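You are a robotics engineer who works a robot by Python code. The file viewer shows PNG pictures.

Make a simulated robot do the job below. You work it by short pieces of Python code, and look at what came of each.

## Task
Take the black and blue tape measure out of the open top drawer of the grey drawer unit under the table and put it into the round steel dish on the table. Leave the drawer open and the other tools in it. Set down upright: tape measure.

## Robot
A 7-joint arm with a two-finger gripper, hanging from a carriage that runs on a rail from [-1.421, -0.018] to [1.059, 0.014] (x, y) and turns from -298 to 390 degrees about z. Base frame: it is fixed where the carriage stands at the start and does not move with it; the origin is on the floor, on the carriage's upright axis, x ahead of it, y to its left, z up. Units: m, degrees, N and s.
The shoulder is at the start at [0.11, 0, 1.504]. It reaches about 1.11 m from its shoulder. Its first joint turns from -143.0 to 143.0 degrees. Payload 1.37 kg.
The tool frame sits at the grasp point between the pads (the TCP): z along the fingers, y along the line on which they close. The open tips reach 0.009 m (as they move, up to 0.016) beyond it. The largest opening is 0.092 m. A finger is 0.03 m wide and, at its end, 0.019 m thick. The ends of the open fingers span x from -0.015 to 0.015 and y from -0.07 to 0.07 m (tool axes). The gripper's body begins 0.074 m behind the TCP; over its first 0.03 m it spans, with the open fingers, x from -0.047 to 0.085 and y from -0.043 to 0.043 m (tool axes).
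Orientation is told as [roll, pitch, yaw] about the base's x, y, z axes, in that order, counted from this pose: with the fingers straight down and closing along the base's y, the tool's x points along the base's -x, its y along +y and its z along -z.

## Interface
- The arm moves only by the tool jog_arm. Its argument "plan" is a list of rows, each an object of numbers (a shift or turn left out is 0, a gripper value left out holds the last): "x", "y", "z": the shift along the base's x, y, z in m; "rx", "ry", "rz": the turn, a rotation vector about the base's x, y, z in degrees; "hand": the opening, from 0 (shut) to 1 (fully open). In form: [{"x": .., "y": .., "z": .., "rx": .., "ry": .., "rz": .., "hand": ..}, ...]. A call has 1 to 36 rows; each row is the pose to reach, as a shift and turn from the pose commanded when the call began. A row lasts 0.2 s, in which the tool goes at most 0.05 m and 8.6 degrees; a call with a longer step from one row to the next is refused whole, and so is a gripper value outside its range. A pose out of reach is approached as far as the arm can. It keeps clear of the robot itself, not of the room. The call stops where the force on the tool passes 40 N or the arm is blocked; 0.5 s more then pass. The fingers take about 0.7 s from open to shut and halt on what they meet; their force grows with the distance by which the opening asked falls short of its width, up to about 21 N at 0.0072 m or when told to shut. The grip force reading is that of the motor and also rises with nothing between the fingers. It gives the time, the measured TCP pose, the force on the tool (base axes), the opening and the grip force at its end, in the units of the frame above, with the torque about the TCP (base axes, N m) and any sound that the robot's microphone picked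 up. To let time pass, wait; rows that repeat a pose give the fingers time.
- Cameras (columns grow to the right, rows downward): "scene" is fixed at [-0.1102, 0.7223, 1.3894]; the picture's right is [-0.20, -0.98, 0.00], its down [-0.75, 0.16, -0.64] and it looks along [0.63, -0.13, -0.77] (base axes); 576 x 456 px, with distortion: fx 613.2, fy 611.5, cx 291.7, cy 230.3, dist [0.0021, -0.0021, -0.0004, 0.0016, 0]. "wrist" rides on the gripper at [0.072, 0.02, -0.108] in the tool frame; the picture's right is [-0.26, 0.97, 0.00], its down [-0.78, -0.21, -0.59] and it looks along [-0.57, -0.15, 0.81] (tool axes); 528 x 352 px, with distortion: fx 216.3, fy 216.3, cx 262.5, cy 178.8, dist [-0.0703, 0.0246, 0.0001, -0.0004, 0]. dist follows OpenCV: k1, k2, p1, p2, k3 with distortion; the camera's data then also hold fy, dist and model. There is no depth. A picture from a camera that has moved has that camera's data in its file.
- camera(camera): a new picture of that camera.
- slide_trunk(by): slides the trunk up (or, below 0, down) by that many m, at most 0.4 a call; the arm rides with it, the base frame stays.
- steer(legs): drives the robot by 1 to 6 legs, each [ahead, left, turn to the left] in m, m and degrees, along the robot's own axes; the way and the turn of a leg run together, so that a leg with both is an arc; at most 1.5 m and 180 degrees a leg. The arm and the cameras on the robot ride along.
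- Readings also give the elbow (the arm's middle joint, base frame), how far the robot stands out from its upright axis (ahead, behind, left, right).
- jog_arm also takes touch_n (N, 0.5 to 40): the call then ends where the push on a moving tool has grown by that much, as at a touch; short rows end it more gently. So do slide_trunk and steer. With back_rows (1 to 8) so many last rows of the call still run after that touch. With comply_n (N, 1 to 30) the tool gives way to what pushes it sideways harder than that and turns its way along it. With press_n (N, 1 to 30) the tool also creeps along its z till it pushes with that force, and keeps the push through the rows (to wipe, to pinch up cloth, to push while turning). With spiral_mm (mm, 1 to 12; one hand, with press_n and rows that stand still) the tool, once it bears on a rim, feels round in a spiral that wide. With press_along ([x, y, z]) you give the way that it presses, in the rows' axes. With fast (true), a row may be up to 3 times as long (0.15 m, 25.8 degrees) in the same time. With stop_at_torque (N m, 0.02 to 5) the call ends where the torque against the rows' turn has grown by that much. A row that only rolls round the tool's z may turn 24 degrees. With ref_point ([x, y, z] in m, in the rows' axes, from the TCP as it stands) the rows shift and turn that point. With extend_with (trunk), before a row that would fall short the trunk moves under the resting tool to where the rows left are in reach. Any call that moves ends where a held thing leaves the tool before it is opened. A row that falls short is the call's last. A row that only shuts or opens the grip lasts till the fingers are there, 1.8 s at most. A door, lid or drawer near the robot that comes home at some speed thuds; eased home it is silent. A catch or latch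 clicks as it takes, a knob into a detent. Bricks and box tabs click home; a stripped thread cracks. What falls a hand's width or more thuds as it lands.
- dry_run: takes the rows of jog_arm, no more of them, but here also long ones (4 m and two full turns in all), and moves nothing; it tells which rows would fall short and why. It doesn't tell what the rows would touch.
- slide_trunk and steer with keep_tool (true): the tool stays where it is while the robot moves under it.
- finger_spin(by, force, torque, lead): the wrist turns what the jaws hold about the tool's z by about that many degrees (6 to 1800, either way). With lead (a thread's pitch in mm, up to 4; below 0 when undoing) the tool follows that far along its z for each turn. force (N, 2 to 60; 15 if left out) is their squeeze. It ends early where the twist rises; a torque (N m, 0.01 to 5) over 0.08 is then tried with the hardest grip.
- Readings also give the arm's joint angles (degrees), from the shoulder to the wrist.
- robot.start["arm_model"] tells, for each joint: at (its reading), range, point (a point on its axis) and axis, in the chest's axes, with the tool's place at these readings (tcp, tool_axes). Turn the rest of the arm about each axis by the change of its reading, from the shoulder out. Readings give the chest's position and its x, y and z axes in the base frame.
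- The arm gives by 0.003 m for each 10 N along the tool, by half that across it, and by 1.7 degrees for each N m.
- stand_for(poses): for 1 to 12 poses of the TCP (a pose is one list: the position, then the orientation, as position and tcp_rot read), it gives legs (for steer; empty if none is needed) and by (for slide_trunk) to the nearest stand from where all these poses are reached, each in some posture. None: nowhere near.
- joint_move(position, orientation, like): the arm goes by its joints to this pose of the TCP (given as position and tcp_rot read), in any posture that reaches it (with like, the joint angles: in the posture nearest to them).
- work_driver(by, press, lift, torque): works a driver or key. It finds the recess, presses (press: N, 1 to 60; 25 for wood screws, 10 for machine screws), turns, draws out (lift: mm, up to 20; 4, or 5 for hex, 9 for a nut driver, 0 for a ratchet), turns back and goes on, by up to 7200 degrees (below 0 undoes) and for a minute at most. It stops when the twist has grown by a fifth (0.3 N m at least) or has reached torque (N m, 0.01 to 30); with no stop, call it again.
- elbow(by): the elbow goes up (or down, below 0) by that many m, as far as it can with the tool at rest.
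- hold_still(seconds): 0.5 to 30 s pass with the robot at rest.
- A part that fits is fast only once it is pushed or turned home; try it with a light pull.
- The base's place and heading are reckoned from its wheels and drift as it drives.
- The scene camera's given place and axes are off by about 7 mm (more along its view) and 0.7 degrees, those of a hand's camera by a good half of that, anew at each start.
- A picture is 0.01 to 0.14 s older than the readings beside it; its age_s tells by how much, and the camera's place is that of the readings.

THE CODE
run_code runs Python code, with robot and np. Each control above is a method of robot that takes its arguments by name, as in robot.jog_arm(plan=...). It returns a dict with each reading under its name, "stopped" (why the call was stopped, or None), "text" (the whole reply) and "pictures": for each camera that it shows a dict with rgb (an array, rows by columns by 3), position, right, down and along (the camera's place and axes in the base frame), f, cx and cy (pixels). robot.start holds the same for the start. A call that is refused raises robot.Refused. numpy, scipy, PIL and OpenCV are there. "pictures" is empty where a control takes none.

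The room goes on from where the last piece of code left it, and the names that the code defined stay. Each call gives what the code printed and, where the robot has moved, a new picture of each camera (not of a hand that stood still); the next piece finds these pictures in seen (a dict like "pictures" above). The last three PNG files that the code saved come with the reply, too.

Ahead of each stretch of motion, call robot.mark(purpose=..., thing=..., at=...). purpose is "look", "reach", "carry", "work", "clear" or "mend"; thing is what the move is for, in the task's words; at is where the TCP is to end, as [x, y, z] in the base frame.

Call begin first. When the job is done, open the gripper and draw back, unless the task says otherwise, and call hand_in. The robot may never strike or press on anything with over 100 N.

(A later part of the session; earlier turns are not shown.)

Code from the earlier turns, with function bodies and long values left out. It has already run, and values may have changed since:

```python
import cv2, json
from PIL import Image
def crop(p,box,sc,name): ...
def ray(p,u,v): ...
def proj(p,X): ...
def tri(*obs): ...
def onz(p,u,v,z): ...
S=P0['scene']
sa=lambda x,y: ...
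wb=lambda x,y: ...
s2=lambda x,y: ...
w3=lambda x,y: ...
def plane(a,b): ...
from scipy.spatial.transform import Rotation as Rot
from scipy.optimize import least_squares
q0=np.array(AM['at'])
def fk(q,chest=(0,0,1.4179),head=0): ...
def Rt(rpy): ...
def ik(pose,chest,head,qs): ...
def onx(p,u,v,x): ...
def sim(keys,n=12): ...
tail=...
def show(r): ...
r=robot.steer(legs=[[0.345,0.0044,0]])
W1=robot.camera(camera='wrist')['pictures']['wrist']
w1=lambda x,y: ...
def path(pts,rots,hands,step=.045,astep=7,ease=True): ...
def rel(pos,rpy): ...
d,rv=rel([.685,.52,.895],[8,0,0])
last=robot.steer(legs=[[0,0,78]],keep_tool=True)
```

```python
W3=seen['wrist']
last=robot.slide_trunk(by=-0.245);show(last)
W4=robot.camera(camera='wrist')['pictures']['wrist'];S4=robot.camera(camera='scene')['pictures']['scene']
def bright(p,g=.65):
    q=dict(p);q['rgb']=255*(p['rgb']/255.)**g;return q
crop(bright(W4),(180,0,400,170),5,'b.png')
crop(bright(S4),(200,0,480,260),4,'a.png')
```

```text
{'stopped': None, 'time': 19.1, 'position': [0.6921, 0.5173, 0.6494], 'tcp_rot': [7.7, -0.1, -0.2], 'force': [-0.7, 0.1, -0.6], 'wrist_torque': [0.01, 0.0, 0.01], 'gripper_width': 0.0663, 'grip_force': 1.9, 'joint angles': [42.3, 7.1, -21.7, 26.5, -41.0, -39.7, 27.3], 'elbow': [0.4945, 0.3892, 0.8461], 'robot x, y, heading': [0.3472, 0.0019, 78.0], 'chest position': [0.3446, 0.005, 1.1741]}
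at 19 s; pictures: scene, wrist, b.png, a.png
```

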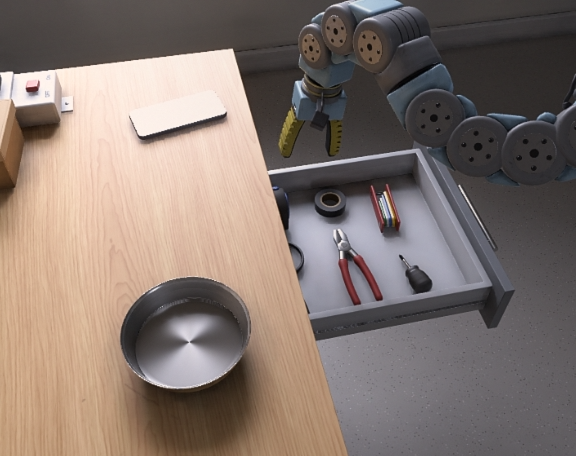

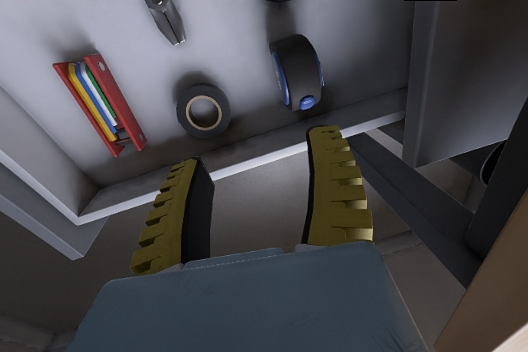

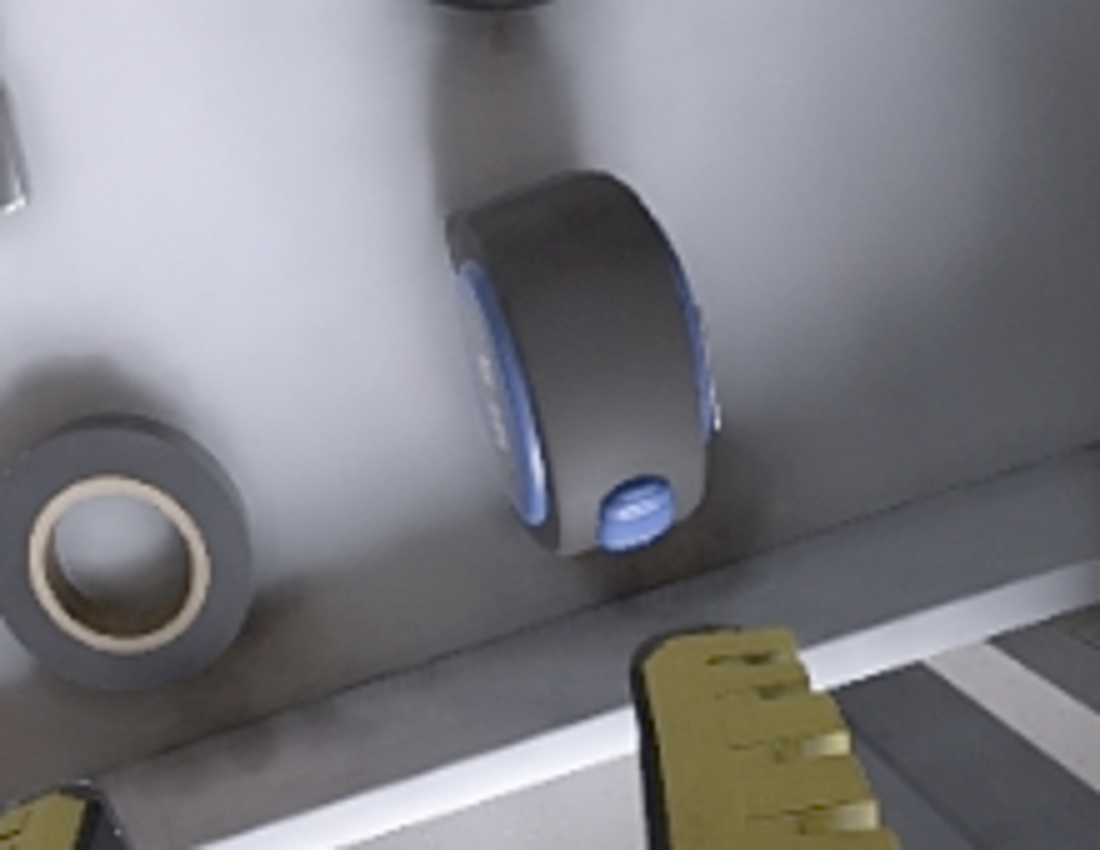

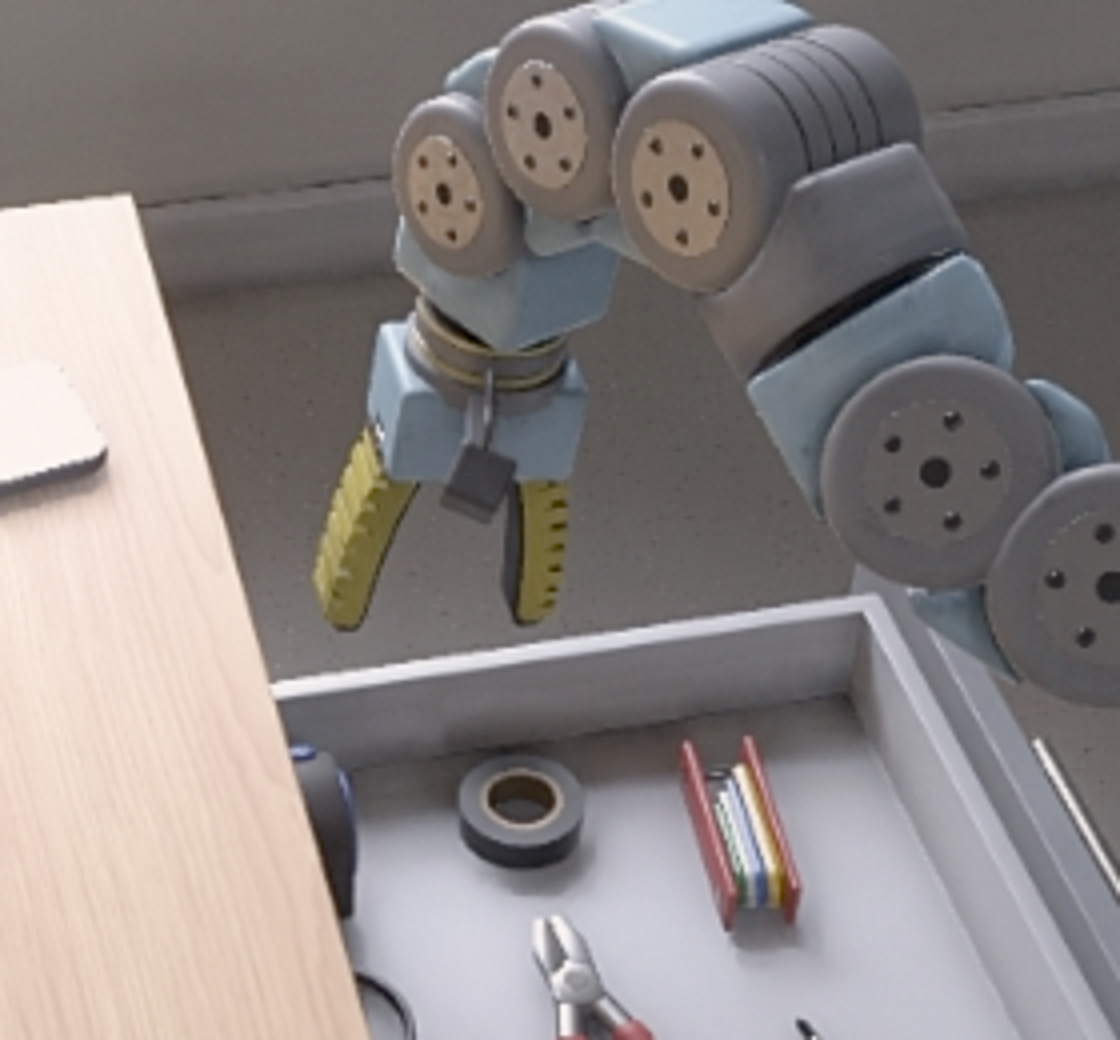

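```python
w4=lambda x,y:(W4,180+(x+.5)/5-.5,(y+.5)/5-.5)
print('button',tri(w4(638,512),(W3,268.7,70.7),w1(542,243),wb(524,787)),tri(w4(638,512),(W3,268.7,70.7)),tri(w4(638,512),wb(524,787)))
print('roll',tri(w4(119,565),(W3,213.7,77),w1(375,264),wb(292,768)),tri(w4(119,565),wb(292,768)))
print('rim corner',tri((W4,78,216),w1(137,446),w3(252,602)))
print('floor corner',tri((W4,100,187),w1(168,412),sa(688,214)))
print('carcass',onz(W4,405,89,.48),onz(W4,404,110,.555))
def ortho(p,z,x0=.60,x1=.78,y0=.42,y1=.72,res=4000):
    xs=np.arange(x1,x0,-1/res);ys=np.arange(y1,y0,-1/res)
    X,Y=np.meshgrid(xs,ys,indexing='ij')
    uv=proj(p,np.c_[X.ravel(),Y.ravel(),np.full(X.size,z)]).reshape(*X.shape,2).astype(np.float32)
    im=cv2.remap(np.asarray(bright(p)['rgb']).astype(np.uint8),uv[...,0],uv[...,1],cv2.INTER_CUBIC)
    for x in np.arange(x0,x1,.02):
        v=int((x1-x)*res);cv2.line(im,(0,v),(im.shape[1],v),(0,255,0),1);cv2.putText(im,'%.2f'%x,(2,v-2),0,.5,(255,0,0),1)
    for y in np.arange(y0,y1,.02):
        u=int((y1-y)*res);cv2.line(im,(u,0),(u,im.shape[0]),(0,255,0),1);cv2.putText(im,'%.2f'%y,(u+2,14),0,.5,(255,0,0),1)
    return im
Image.fromarray(ortho(W4,.54)).save('a.png')
Image.fromarray(ortho(W1,.53)).save('b.png')
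Image.fromarray(ortho(W3,.535)).save('c.png')
print(W4['position'],W3['position'],W1['position'])
```

```text
button (array([0.695, 0.578, 0.546]), [0.001, 0.0007, 0.0019, 0.001]) (array([0.695, 0.578, 0.546]), [0.0004, 0.0004]) (array([0.695, 0.579, 0.545]), [0.0005, 0.0005])
roll (array([0.682, 0.468, 0.504]), [0.0012, 0.0023, 0.002, 0.0017]) (array([0.684, 0.468, 0.501]), [0.0008, 0.0008])
rim corner (array([0.744, 0.273, 0.54 ]), [0.0002, 0.0001, 0.0002])
floor corner (array([0.737, 0.285, 0.489]), [0.0029, 0.0039, 0.0068])
carcass [0.741 0.735 0.48 ] [0.731 0.679 0.555]
[0.62  0.522 0.761] [0.62  0.523 1.005] [0.624 0.588 1.126]
at 19 s; pictures: a.png, b.png, c.png
```

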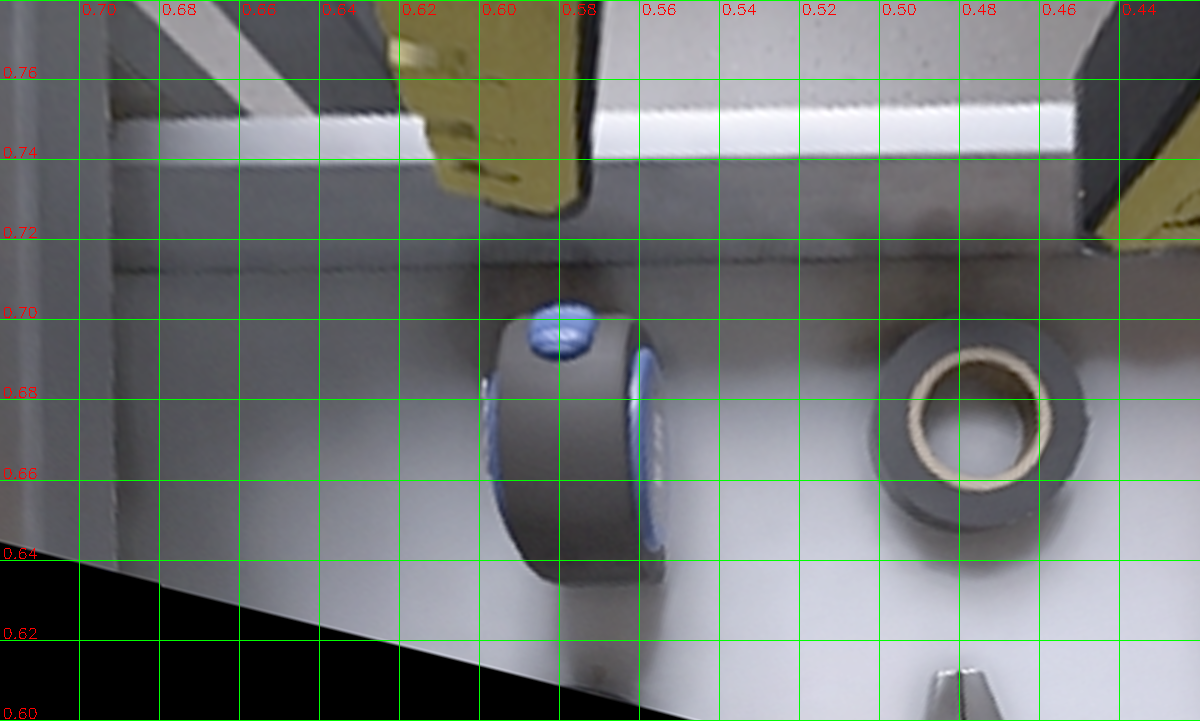

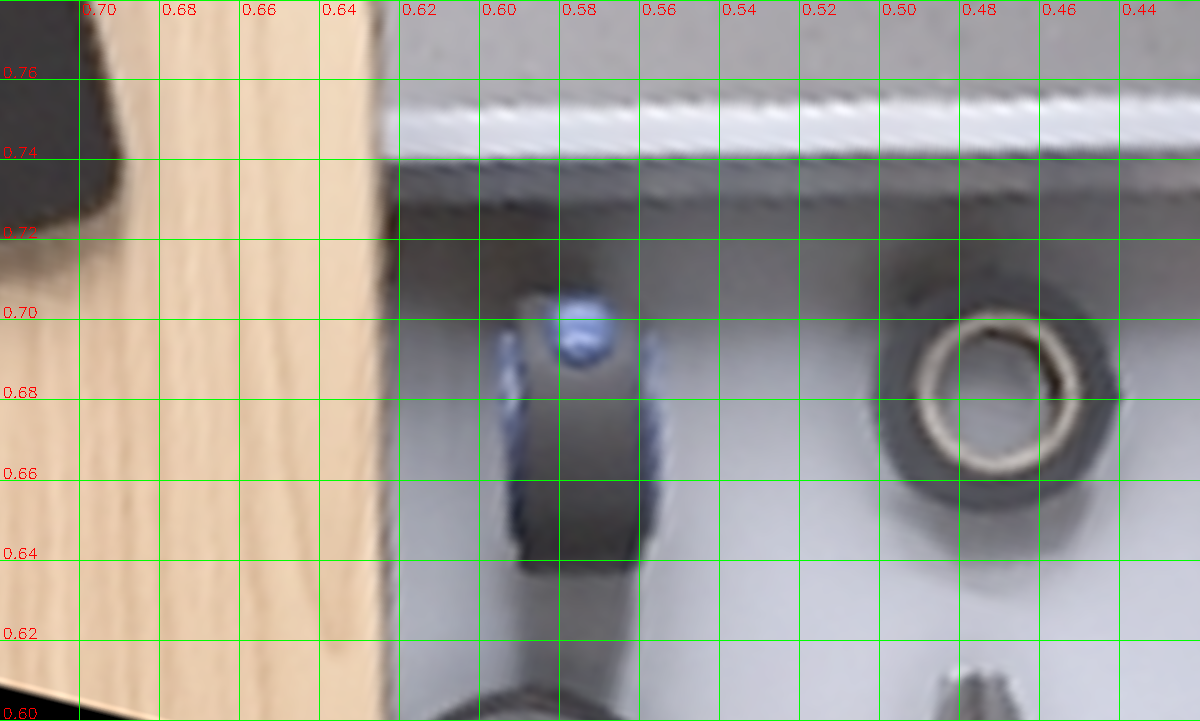

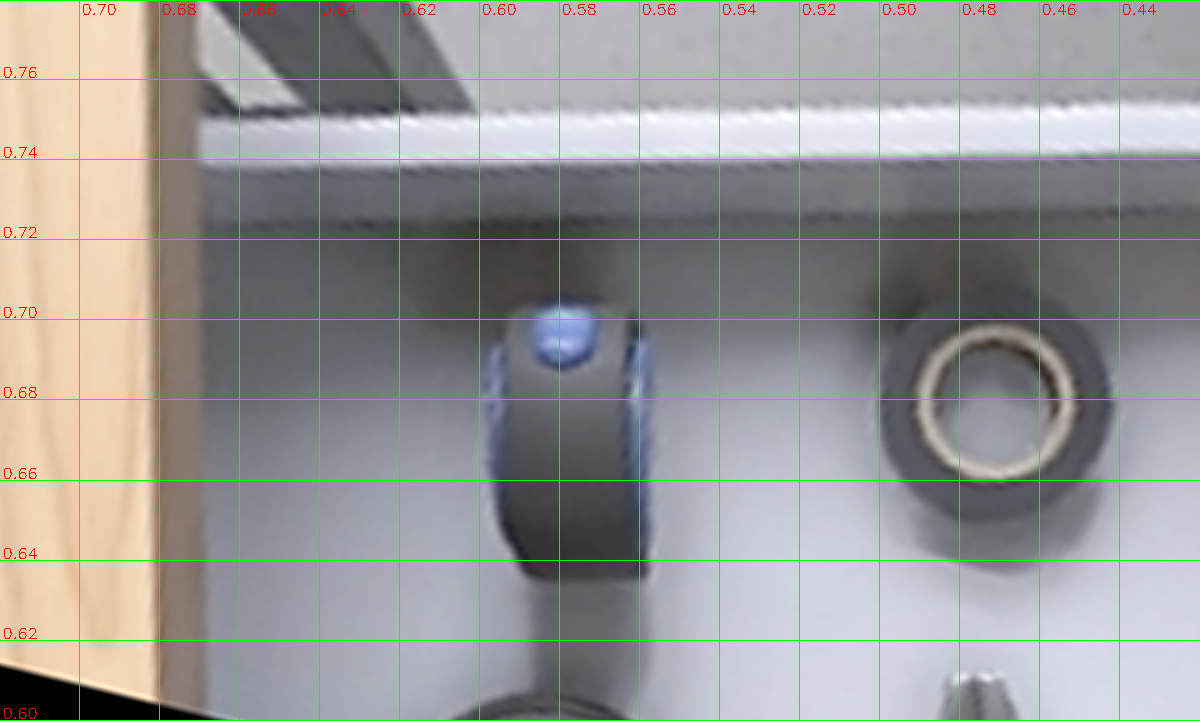

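```python
Rn=Rt(last['tcp_rot']);p=np.array(last['position'])
im=np.array(Image.fromarray(bright(S4)['rgb'].astype(np.uint8)).crop((260,0,420,170)).resize((960,1020),Image.BICUBIC))
for b in (0,.074,.11,.153,.18,.213):
    for rad,col in ((.04,(0,255,0)),(.05,(255,0,0))):
        a=np.linspace(0,2*np.pi,40)
        X=p+(Rn@np.c_[rad*np.cos(a),rad*np.sin(a),-b*np.ones(40)].T).T
        uv=(proj(S4,X)-[260,0]+.5)*6
        cv2.polylines(im,[uv.astype(np.int32)],True,col,1)
    uv=(proj(S4,p-b*Rn[:,2])[0]-[260,0]+.5)*6;cv2.circle(im,tuple(uv.astype(int)),4,(255,255,0),-1)
Image.fromarray(im).save('a.png')
def row(pos,rpy):
    d,rv=rel(pos,rpy);return dict(zip(['x','y','z','rx','ry','rz'],map(float,np.r_[d,rv])))
print(robot.dry_run(plan=[row([.672,.568,.585],[9,0,0]),row([.672,.579,.508],[9,0,0]),row([.672,.565,.58],[9,0,0]),row([.64,.53,.68],[9,0,0]),row([.56,.55,.82],[9,0,0]),row([.29,.77,.87],[9,0,0]),row([.29,.77,.76],[9,0,0]),row([.29,.77,.76],[0,0,0])])['text'])
```

```text
would fall short: row 5, 6, 7 (row 5: joint 3, 6 at its end (1 is at the shoulder); short by 0.072 m and 1.0 degrees; another posture of the arm reaches the last pose; with extend_with the robot looks for a place from which the rows are in reach)
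at 19 s; pictures: scene, wrist, a.png
```

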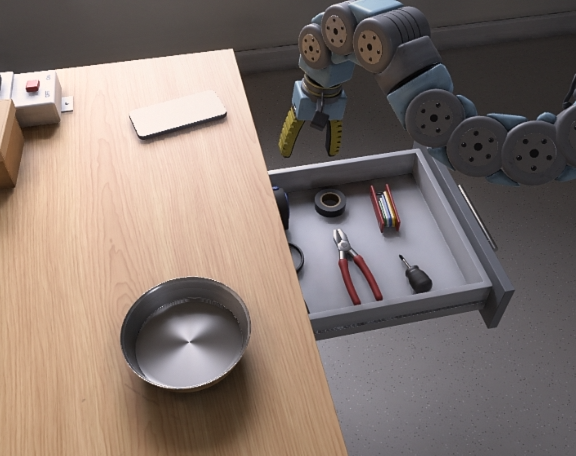

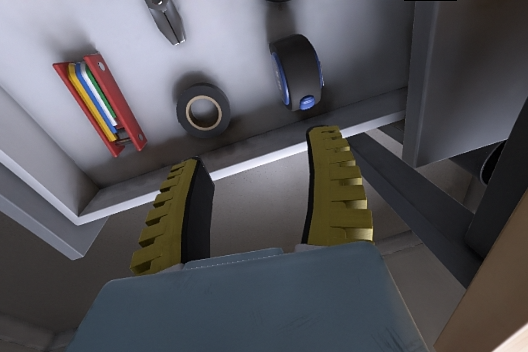

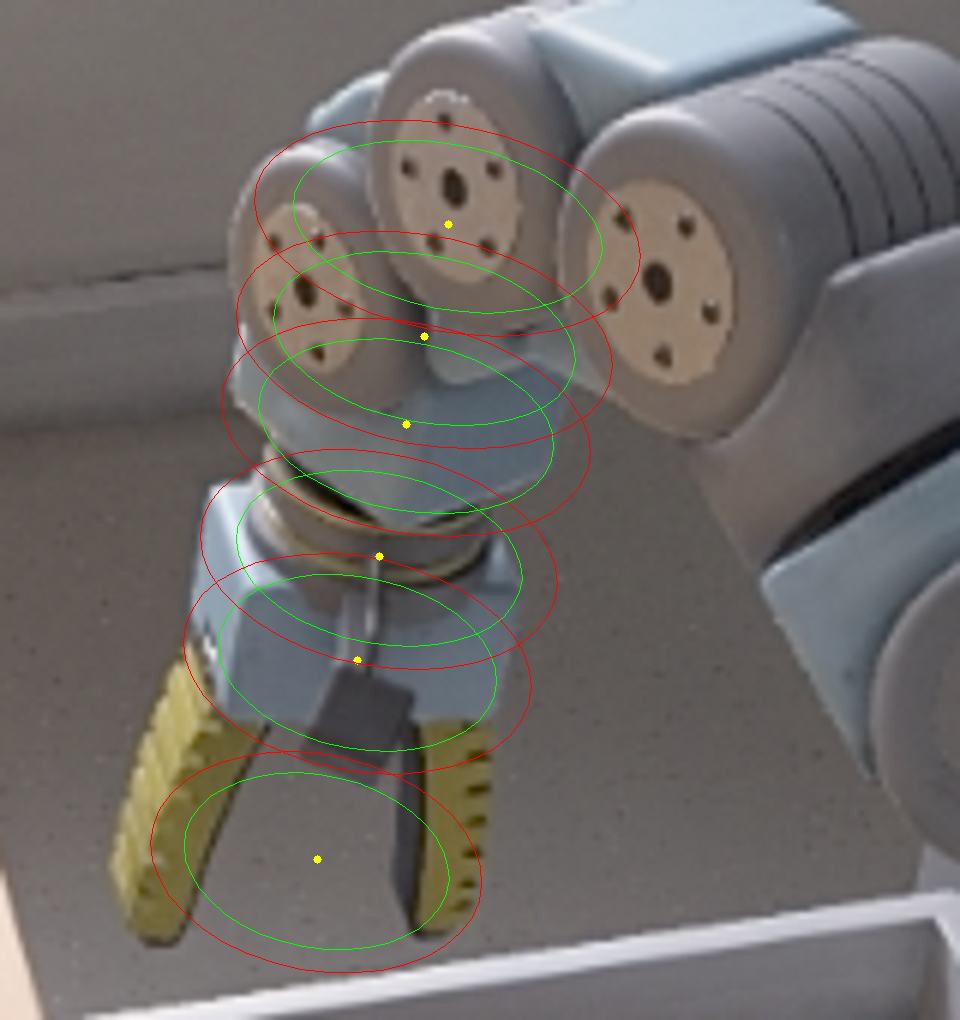

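```python
robot.mark(purpose='reach',thing='tape measure',at=[0.672,0.579,0.51])
d,rv=rel([.672,.571,.572],[9,0,0])
last=robot.jog_arm(plan=path([[0,0,0],d],[[0,0,0],rv],[.72,.8],step=.025));show(last)
W5=last['pictures']['wrist'];S5=last['pictures']['scene']
Image.fromarray(ortho(W5,.54)).save('a.png')
crop(bright(S5),(200,20,480,260),4,'b.png')
```

```text
{'stopped': None, 'time': 21.1, 'position': [0.6751, 0.5737, 0.5702], 'tcp_rot': [9.2, 0.1, 0.0], 'force': [-0.1, -0.2, 0.2], 'wrist_torque': [0.02, 0.01, 0.0], 'gripper_width': 0.0739, 'grip_force': 1.8, 'joint angles': [53.9, 6.8, -26.1, 18.9, -41.4, -32.0, 36.7], 'elbow': [0.4947, 0.3953, 0.8341], 'robot x, y, heading': [0.3472, 0.0019, 78.0], 'chest position': [0.3447, 0.0051, 1.1745]}
Traceback (most recent call last):
  File "code12", line 5, in <module>
    W5=last['pictures']['wrist'];S5=last['pictures']['scene']
       ~~~~~~~~~~~~~~~~^^^^^^^^^
KeyError: 'wrist'
at 21 s; pictures: scene, wrist
```

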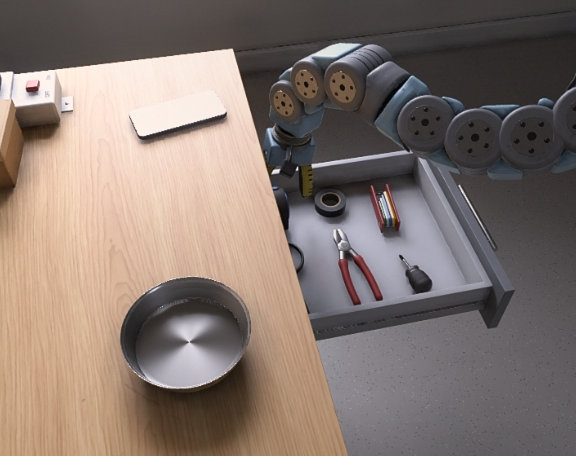

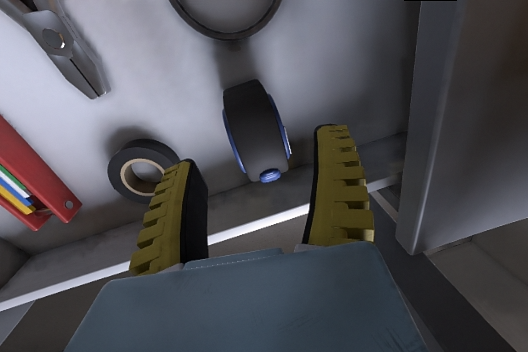

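```python
W5=seen['wrist'];S5=seen['scene']
print(tri((W5,269.5,175.5),w4(638,512),wb(524,787)),W5['position'])
Image.fromarray(ortho(W5,.53)).save('a.png')
crop(bright(S5),(200,20,480,260),4,'b.png')
im=np.array(Image.fromarray(bright(W5)['rgb'].astype(np.uint8)).crop((160,50,380,220)).resize((1100,850),Image.BICUBIC))
a=np.linspace(0,2*np.pi,60)
for y,rad,col in((.5625,.0345,(0,255,0)),(.5955,.0345,(0,255,0)),(.559,.026,(255,0,0)),(.599,.026,(255,0,0))):
    X=np.c_[.674+rad*np.cos(a),np.full(60,y),.513+rad*np.sin(a)]
    cv2.polylines(im,[((proj(W5,X)-[160,50]+.5)*5).astype(np.int32)],True,col,1)
Rn=Rt(last['tcp_rot']);p=np.array(last['position'])
for sy in(-1,1):
  for sx in(-1,1):
    for z in (0,.012):
      uv=(proj(W5,p+Rn@[sx*.015,sy*.037,z])[0]-[160,50]+.5)*5;cv2.circle(im,tuple(uv.astype(int)),4,(255,0,255),-1)
Image.fromarray(im).save('c.png')
```

```text
(array([0.695, 0.578, 0.545]), [0.0005, 0.0007, 0.0003]) [0.602 0.576 0.681]
at 21 s; pictures: a.png, b.png, c.png
```

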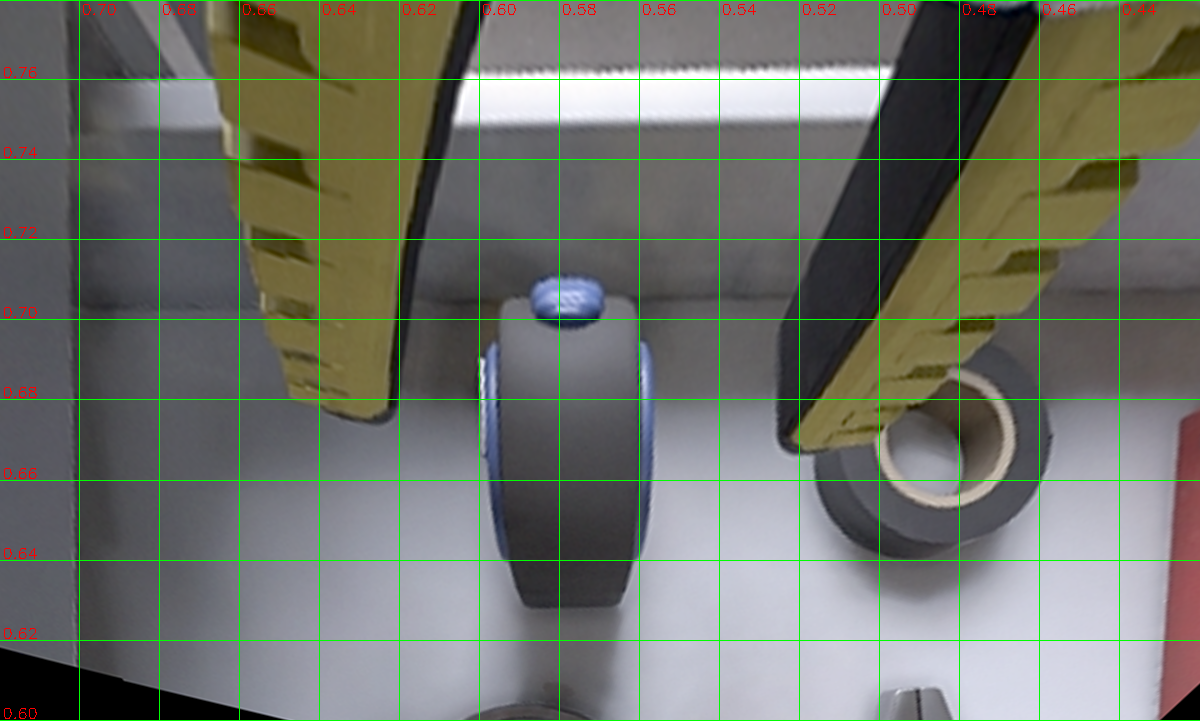

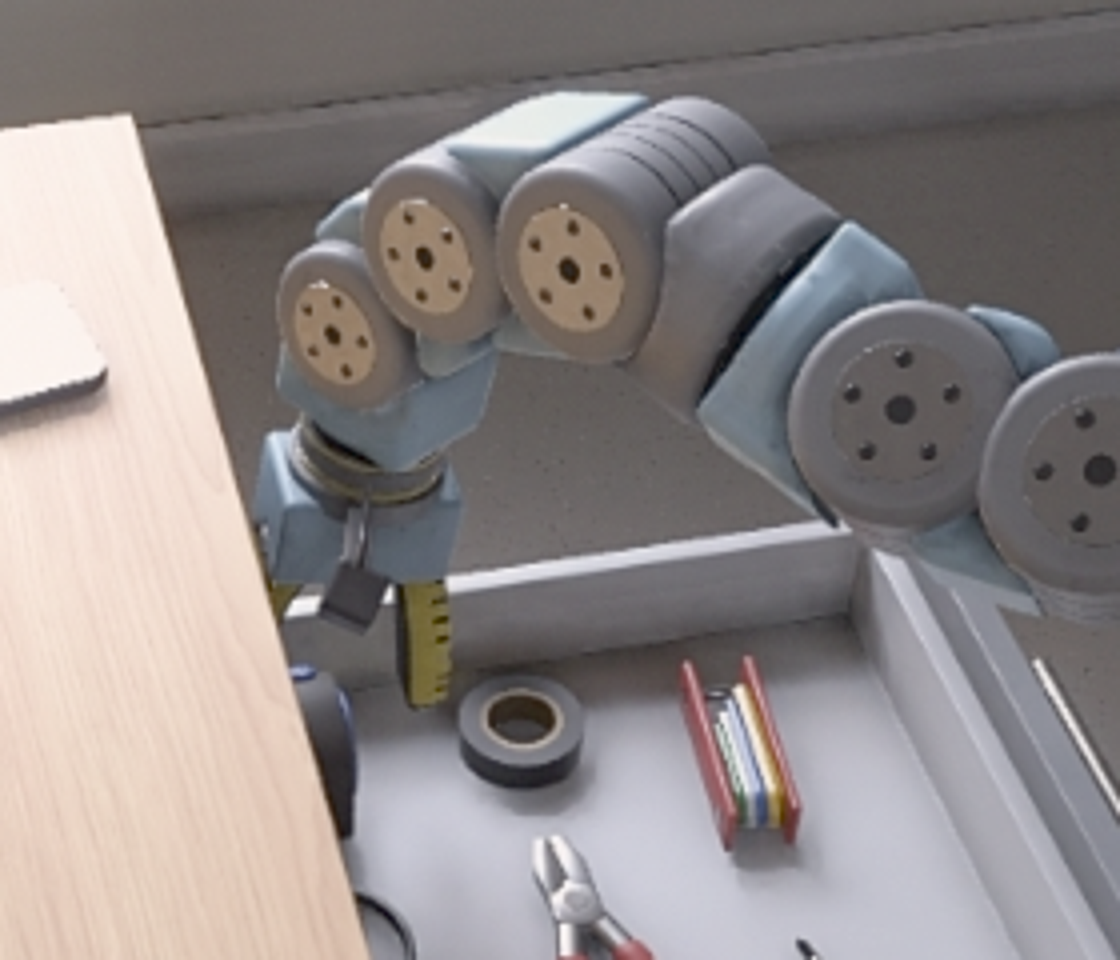

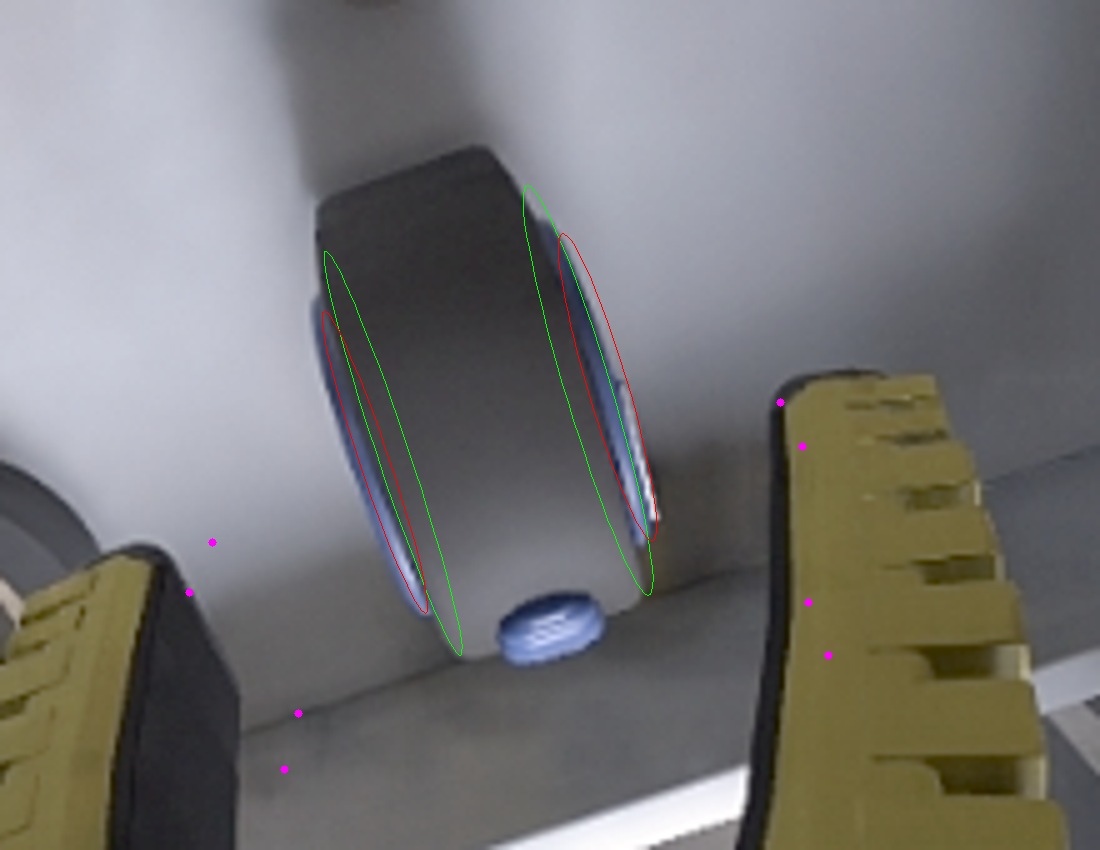

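```python
robot.mark(purpose='reach',thing='tape measure',at=[0.674,0.582,0.512])
d,rv=rel([.674,.582,.512],[9,0,0])
last=robot.jog_arm(plan=path([[0,0,0],d],[[0,0,0],rv],[.8,.7],step=.02),touch_n=5);show(last)
W6=robot.camera(camera='wrist')['pictures']['wrist'];crop(bright(W6),(160,50,380,270),4,'a.png')
if not last['stopped']:
    last=robot.jog_arm(plan=[dict(hand=0)]);show(last);print(last['text'])
    W7=robot.camera(camera='wrist')['pictures']['wrist'];crop(bright(W7),(160,50,380,270),4,'b.png')
```

```text
{'stopped': None, 'time': 24.6, 'position': [0.6724, 0.5818, 0.5133], 'tcp_rot': [9.0, 0.3, 0.0], 'force': [-0.2, -0.3, 0.3], 'wrist_torque': [0.02, 0.0, -0.01], 'gripper_width': 0.0642, 'grip_force': 2.1, 'joint angles': [57.7, 7.6, -24.0, 14.7, -36.5, -28.3, 42.6], 'elbow': [0.514, 0.3852, 0.8062], 'robot x, y, heading': [0.3472, 0.0019, 78.0], 'chest position': [0.3447, 0.0052, 1.1745]}
{'stopped': None, 'time': 25.6, 'position': [0.6723, 0.5821, 0.5145], 'tcp_rot': [8.7, 0.1, 0.0], 'force': [-1.2, -0.2, 4.8], 'wrist_torque': [-0.14, 0.03, -0.02], 'gripper_width': 0.0269, 'grip_force': 23.8, 'joint angles': [57.5, 7.6, -24.0, 14.8, -36.6, -28.4, 42.6], 'elbow': [0.5082, 0.3844, 0.8106], 'robot x, y, heading': [0.3472, 0.0019, 78.0], 'chest position': [0.3447, 0.0051, 1.1746]}
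time: 25.6
position: [0.6723, 0.5821, 0.5145]
tcp_rot: [8.7, 0.1, 0.0]
force: [-1.2, -0.2, 4.8]
mean force: [-0.13, -0.59, 1.78]
wrist_torque: [-0.14, 0.03, -0.02]
gripper_width: 0.0269
grip_force: 23.8
joint angles: [57.5, 7.6, -24.0, 14.8, -36.6, -28.4, 42.6]
elbow: [0.5082, 0.3844, 0.8106]
joints allow a turn about the tool's z of: [130.0, -230.0]
trunk travel left (down, up): [-0.091, 0.49]
robot x, y, heading: [0.3472, 0.0019, 78.0]
stands out: [0.672, 0.14, 0.12, 0.273]
chest position: [0.3447, 0.0051, 1.1746]
chest axes: [[0.2097, 0.9778, 0.0], [-0.9778, 0.2097, -0.0001], [-0.0001, 0.0, 1.0]]
at 26 s; pictures: scene, wrist, a.png, b.png
```

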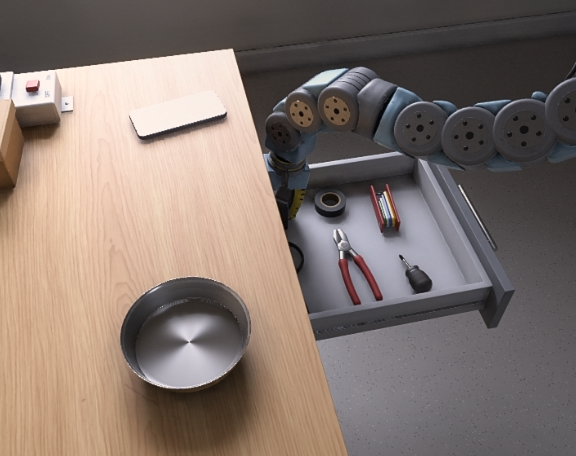

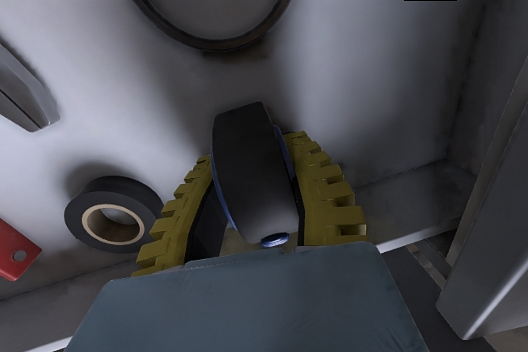

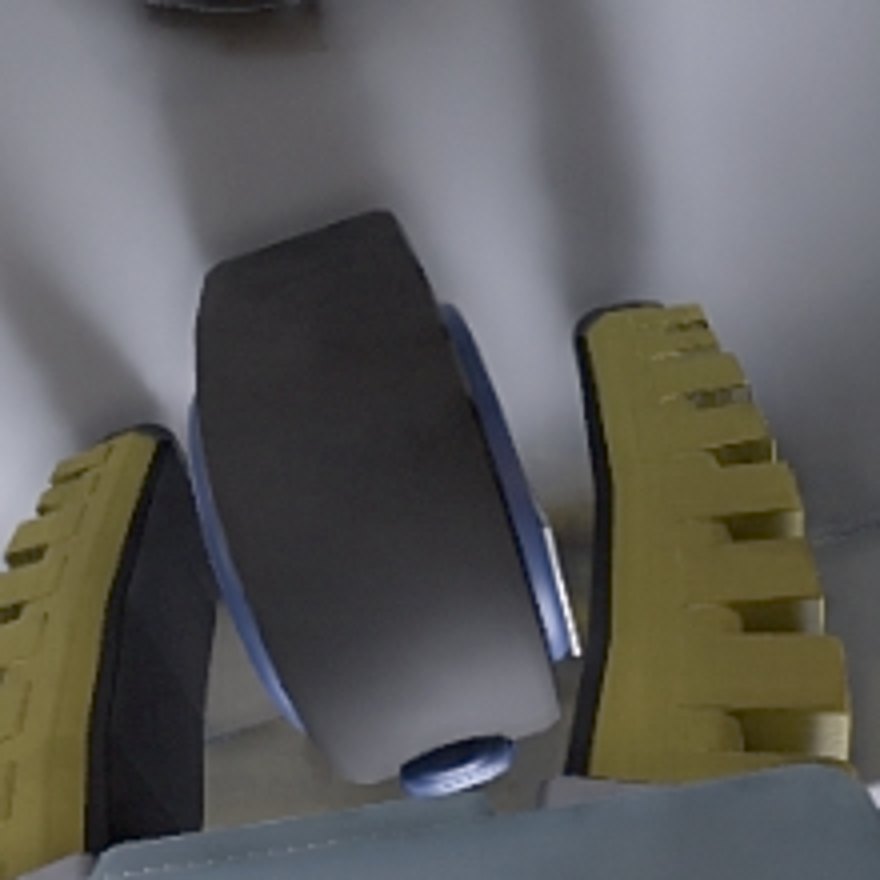

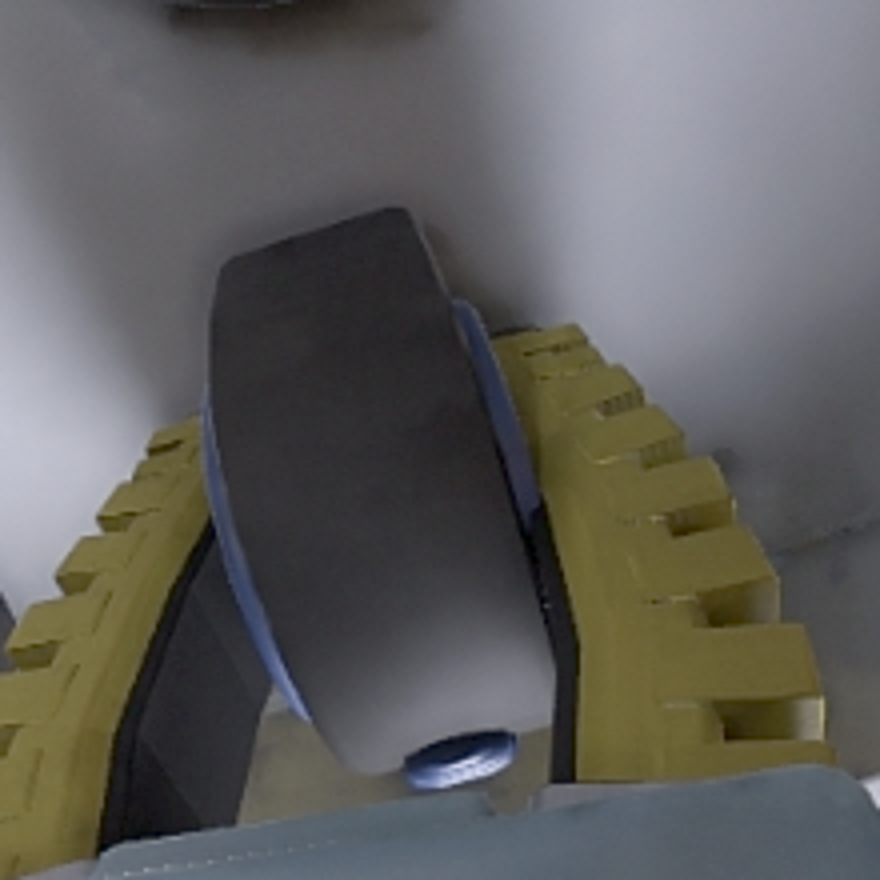

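```python
tracks=[[sa(362,318),wb(292,768),w1(375,264),w4(119,565),(W3,213.7,77)],
[sa(143,272),wb(524,787),w1(542,243),w4(638,512),(W3,268.7,70.7),(W5,269.5,175.5)],
[sa(417,499),wb(232,560),w1(316,68),(W5,53,39)],
[sa(467,733),wb(160,272)],[sa(556,716),wb(68,305)],
[s2(134,207),w3(920,632),(W1,471,75)],
[sa(1097,680),w3(50,317)],[sa(738,32),w3(242,644),w1(117,527)],
[sa(706,130),w3(252,602),w1(137,446),(W4,78,216)],[sa(974,645),w3(112,345)],
[sa(640,541),w3(269,407),w1(139,41)],[s2(467,99),w1(709,663)]]
X0=np.array([tri(*t)[0] for t in tracks])
def adj(p,v):
    q=dict(p);B=np.c_[p['right'],p['down'],p['along']];B2=B@Rot.from_rotvec(v[3:]).as_matrix()
    q['position']=p['position']+B@v[:3];q['right'],q['down'],q['along']=B2.T;return q
rimS=[s2(*a) for a in[(380,553),(502,660),(242,680),(362,779),(290,582),(470,584),(460,741),(283,754)]]
rimW=[w3(*a) for a in[(631,3),(665,78),(720,113),(765,120),(830,105),(890,64),(942,8)]]
def res(v):
    cam=lambda p:adj(p,v[:6] if p is S else v[6:12]);X=v[17:].reshape(-1,3);r=[]
    for t,x in zip(tracks,X):
        for p,u,w in t:r+=list((proj(cam(p),x)[0]-[u,w])/.7)
    cx,cy,cz,rad,zb=v[12:17]
    for p,u,w in rimS+rimW:
        o,d=ray(cam(p),u,w);P=o+d*(cz-o[2])/d[2];r.append((np.hypot(P[0]-cx,P[1]-cy)-rad)/.0015)
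    r+=list(proj(cam(S),[cx,cy,zb])[0]-s2(378,684)[1:])
    r.append((zb-X[-1][2]-.002)/.002)
    return np.r_[r,v[:3]/.005,v[3:6]/.008,v[6:9]/.003,v[9:12]/.005]
sol=least_squares(res,np.r_[np.zeros(12),.28,.77,.78,.085,.73,X0.ravel()],x_scale=.01,loss='soft_l1')
np.set_printoptions(precision=4);print(sol.x[:12],sol.x[12:17],sol.cost);print(sol.x[17:].reshape(-1,3))
print(robot.stand_for(poses=[[.285,.765,.765,6,0,0],[.285,.765,.86,6,0,0],[.6,.55,.82,6,0,0]])['text'])
```

```text
[ 0.0006  0.0056 -0.007   0.0077  0.0085 -0.0025  0.0001  0.0023  0.0012  0.0001 -0.0008  0.0036] [0.2737 0.7613 0.7728 0.0755 0.7398] 15.689545518861552
[[0.6856 0.467  0.5035]
 [0.6973 0.5771 0.5456]
 [0.5722 0.469  0.4984]
 [0.4413 0.4814 0.4955]
 [0.4448 0.4393 0.4913]
 [0.7817 0.9179 0.7363]
 [0.3707 0.241  0.5649]
 [0.7885 0.2437 0.5649]
 [0.7459 0.2721 0.5401]
 [0.4146 0.2683 0.5378]
 [0.5337 0.3704 0.4878]
 [0.8916 0.616  0.7358]]
legs: []
by: 0.1
at 26 s; pictures: scene, wrist
```

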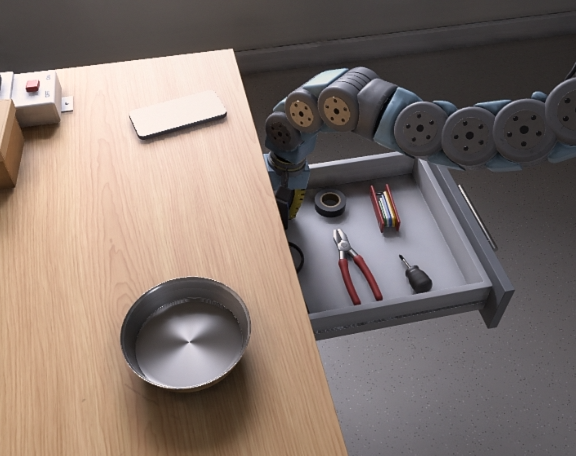

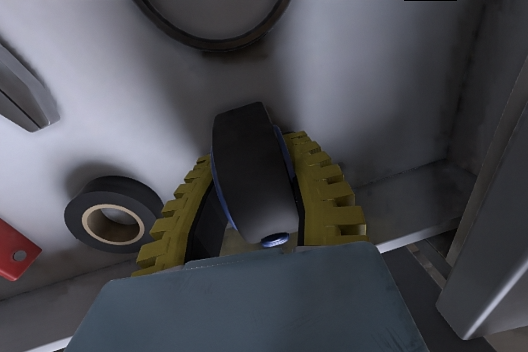

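```python
for h in (.10,.13,.16,.19):
    wp=[[.672,.572,.56],[.675,.545,.67],[.66,.55,.81-h],[.50,.67,.84-h],[.274,.761,.845-h],[.274,.761,.772-h]]
    print(h,robot.dry_run(plan=[row(w,[8.7 if i<2 else 6,0,0]) for i,w in enumerate(wp)])['text'])
```

```text
0.1 every row is in reach
0.13 every row is in reach
0.16 every row is in reach
0.19 every row is in reach
at 26 s; pictures: scene, wrist
```

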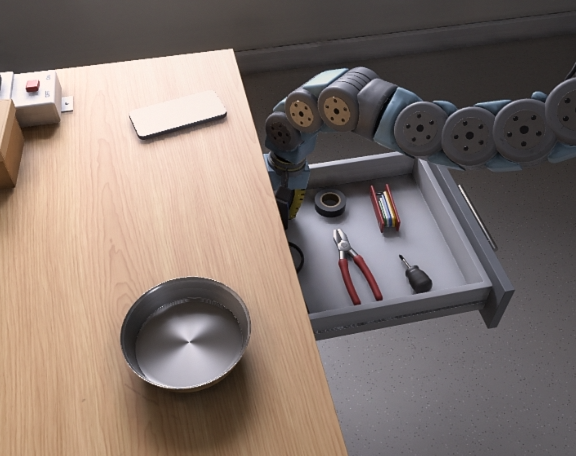

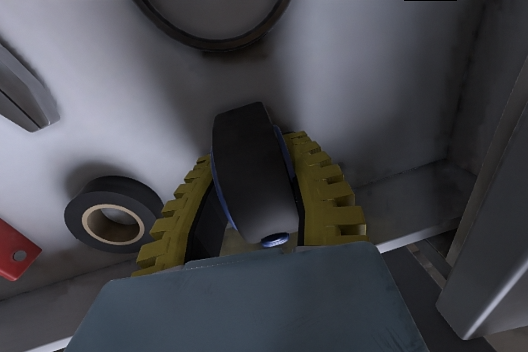

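```python
robot.mark(purpose='carry',thing='tape measure',at=[0.274,0.761,0.776])
G=dict(last)
d1,_=rel([.672,.576,.55],[8.7,0,0]);d2,_=rel([.672,.545,.665],[8.7,0,0])
last=robot.jog_arm(plan=path([[0,0,0],d1,d2],np.zeros((3,3)),None,step=.028));show(last)
W8=robot.camera(camera='wrist')['pictures']['wrist'];crop(bright(W8),(160,50,380,270),4,'a.png')
if not last['stopped'] and last['gripper_width']>.02:
    last=robot.slide_trunk(by=.15);show(last)
```

```text
{'stopped': None, 'time': 27.5, 'position': [0.6716, 0.544, 0.6633], 'tcp_rot': [8.9, 0.0, 0.0], 'force': [-0.3, 0.5, -2.3], 'wrist_torque': [-0.03, 0.01, 0.02], 'gripper_width': 0.024, 'grip_force': 24.7, 'joint angles': [46.4, 7.0, -29.7, 24.8, -54.0, -37.3, 26.3], 'elbow': [0.4683, 0.4083, 0.8844], 'robot x, y, heading': [0.3472, 0.0019, 78.0], 'chest position': [0.3444, 0.0049, 1.1746]}
{'stopped': None, 'time': 29.9, 'position': [0.6721, 0.5442, 0.812], 'tcp_rot': [8.9, 0.0, 0.0], 'force': [-0.1, 0.8, -3.8], 'wrist_torque': [0.04, -0.04, -0.04], 'gripper_width': 0.024, 'grip_force': 24.6, 'joint angles': [46.8, 7.0, -30.2, 24.7, -54.7, -37.2, 26.1], 'elbow': [0.4709, 0.4115, 1.0343], 'robot x, y, heading': [0.3472, 0.0019, 78.0], 'chest position': [0.344, 0.0043, 1.3226]}
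at 30 s; pictures: scene, wrist, a.png
```

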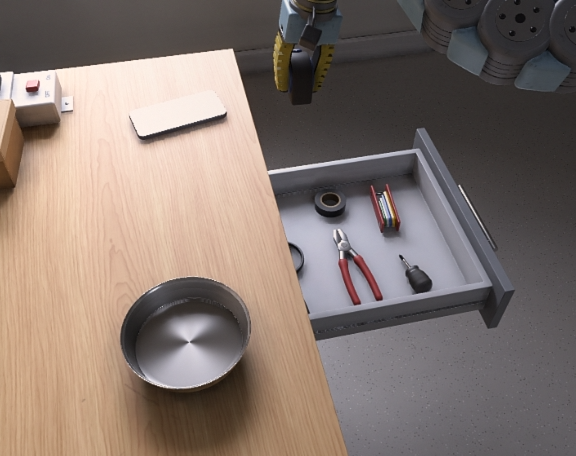

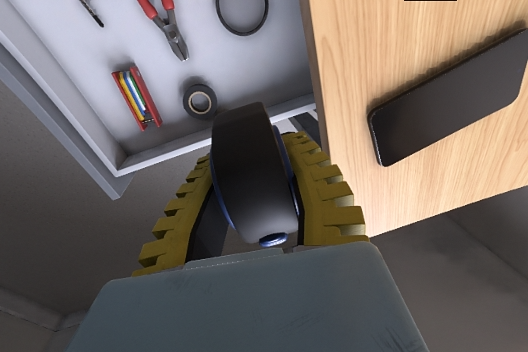

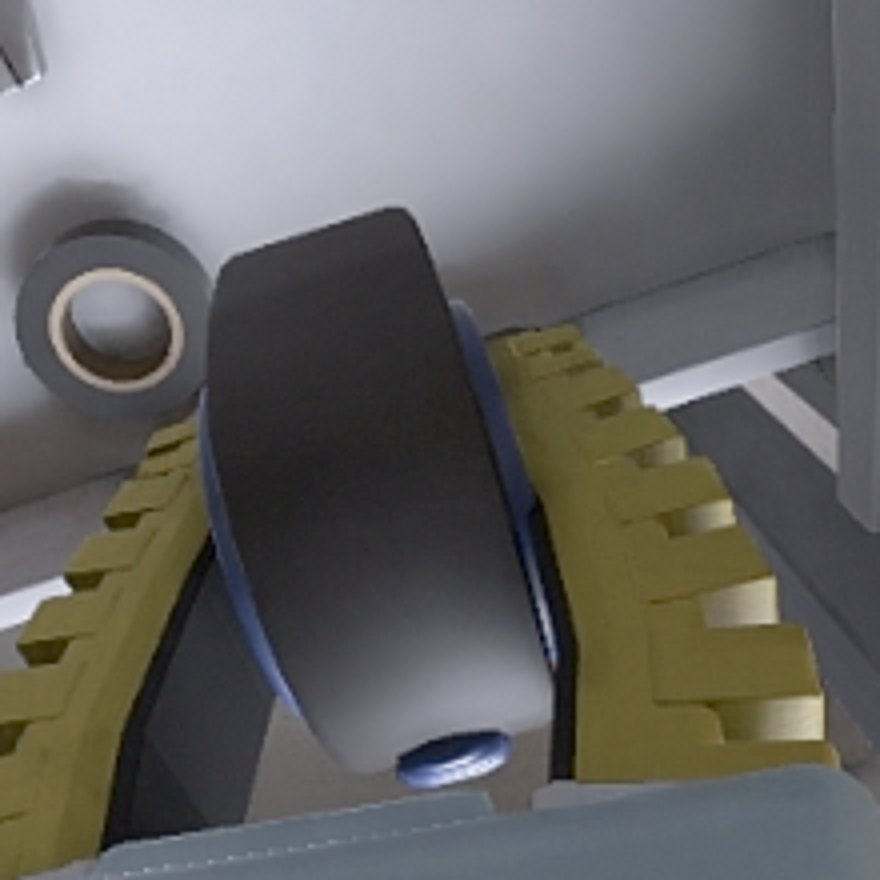

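```python
wp=[[.62,.585,.832],[.50,.665,.848],[.35,.742,.848],[.29,.76,.84],[.274,.761,.825]]
D=[np.zeros(3)];RV=[np.zeros(3)]
for w,a in zip(wp,[8.4,7.5,6.6,6.3,6.3]):
    d,rv=rel(w,[a,0,0]);D.append(d);RV.append(rv)
pl=path(D,RV,None,step=.036)
t=robot.dry_run(plan=pl)['text'];print(t)
if 'every row' in t:
    last=robot.jog_arm(plan=pl);show(last)
    W9=robot.camera(camera='wrist')['pictures']['wrist'];S9=robot.camera(camera='scene')['pictures']['scene']
    crop(bright(S9),(80,180,320,420),4,'a.png')
    Image.fromarray(ortho(W9,.773,.18,.38,.66,.86)).save('b.png')
    crop(bright(W9),(160,50,380,270),4,'c.png')
```

```text
every row is in reach
{'stopped': 'stopped in row 9: the held thing left the tool; the commanded pose is now the measured one', 'time': 32.2, 'position': [0.4356, 0.6986, 0.8493], 'tcp_rot': [7.2, 0.1, -0.2], 'force': [-0.3, -0.8, -0.6], 'wrist_torque': [-0.02, 0.0, 0.01], 'gripper_width': 0.0001, 'grip_force': 13.9, 'joint angles': [23.3, 10.9, -30.1, 19.9, -51.9, -36.9, 66.0], 'elbow': [0.342, 0.4633, 1.0646], 'robot x, y, heading': [0.3473, 0.0019, 78.0], 'chest position': [0.3449, 0.0054, 1.3244]}
at 32 s; pictures: scene, wrist, a.png, b.png, c.png
```

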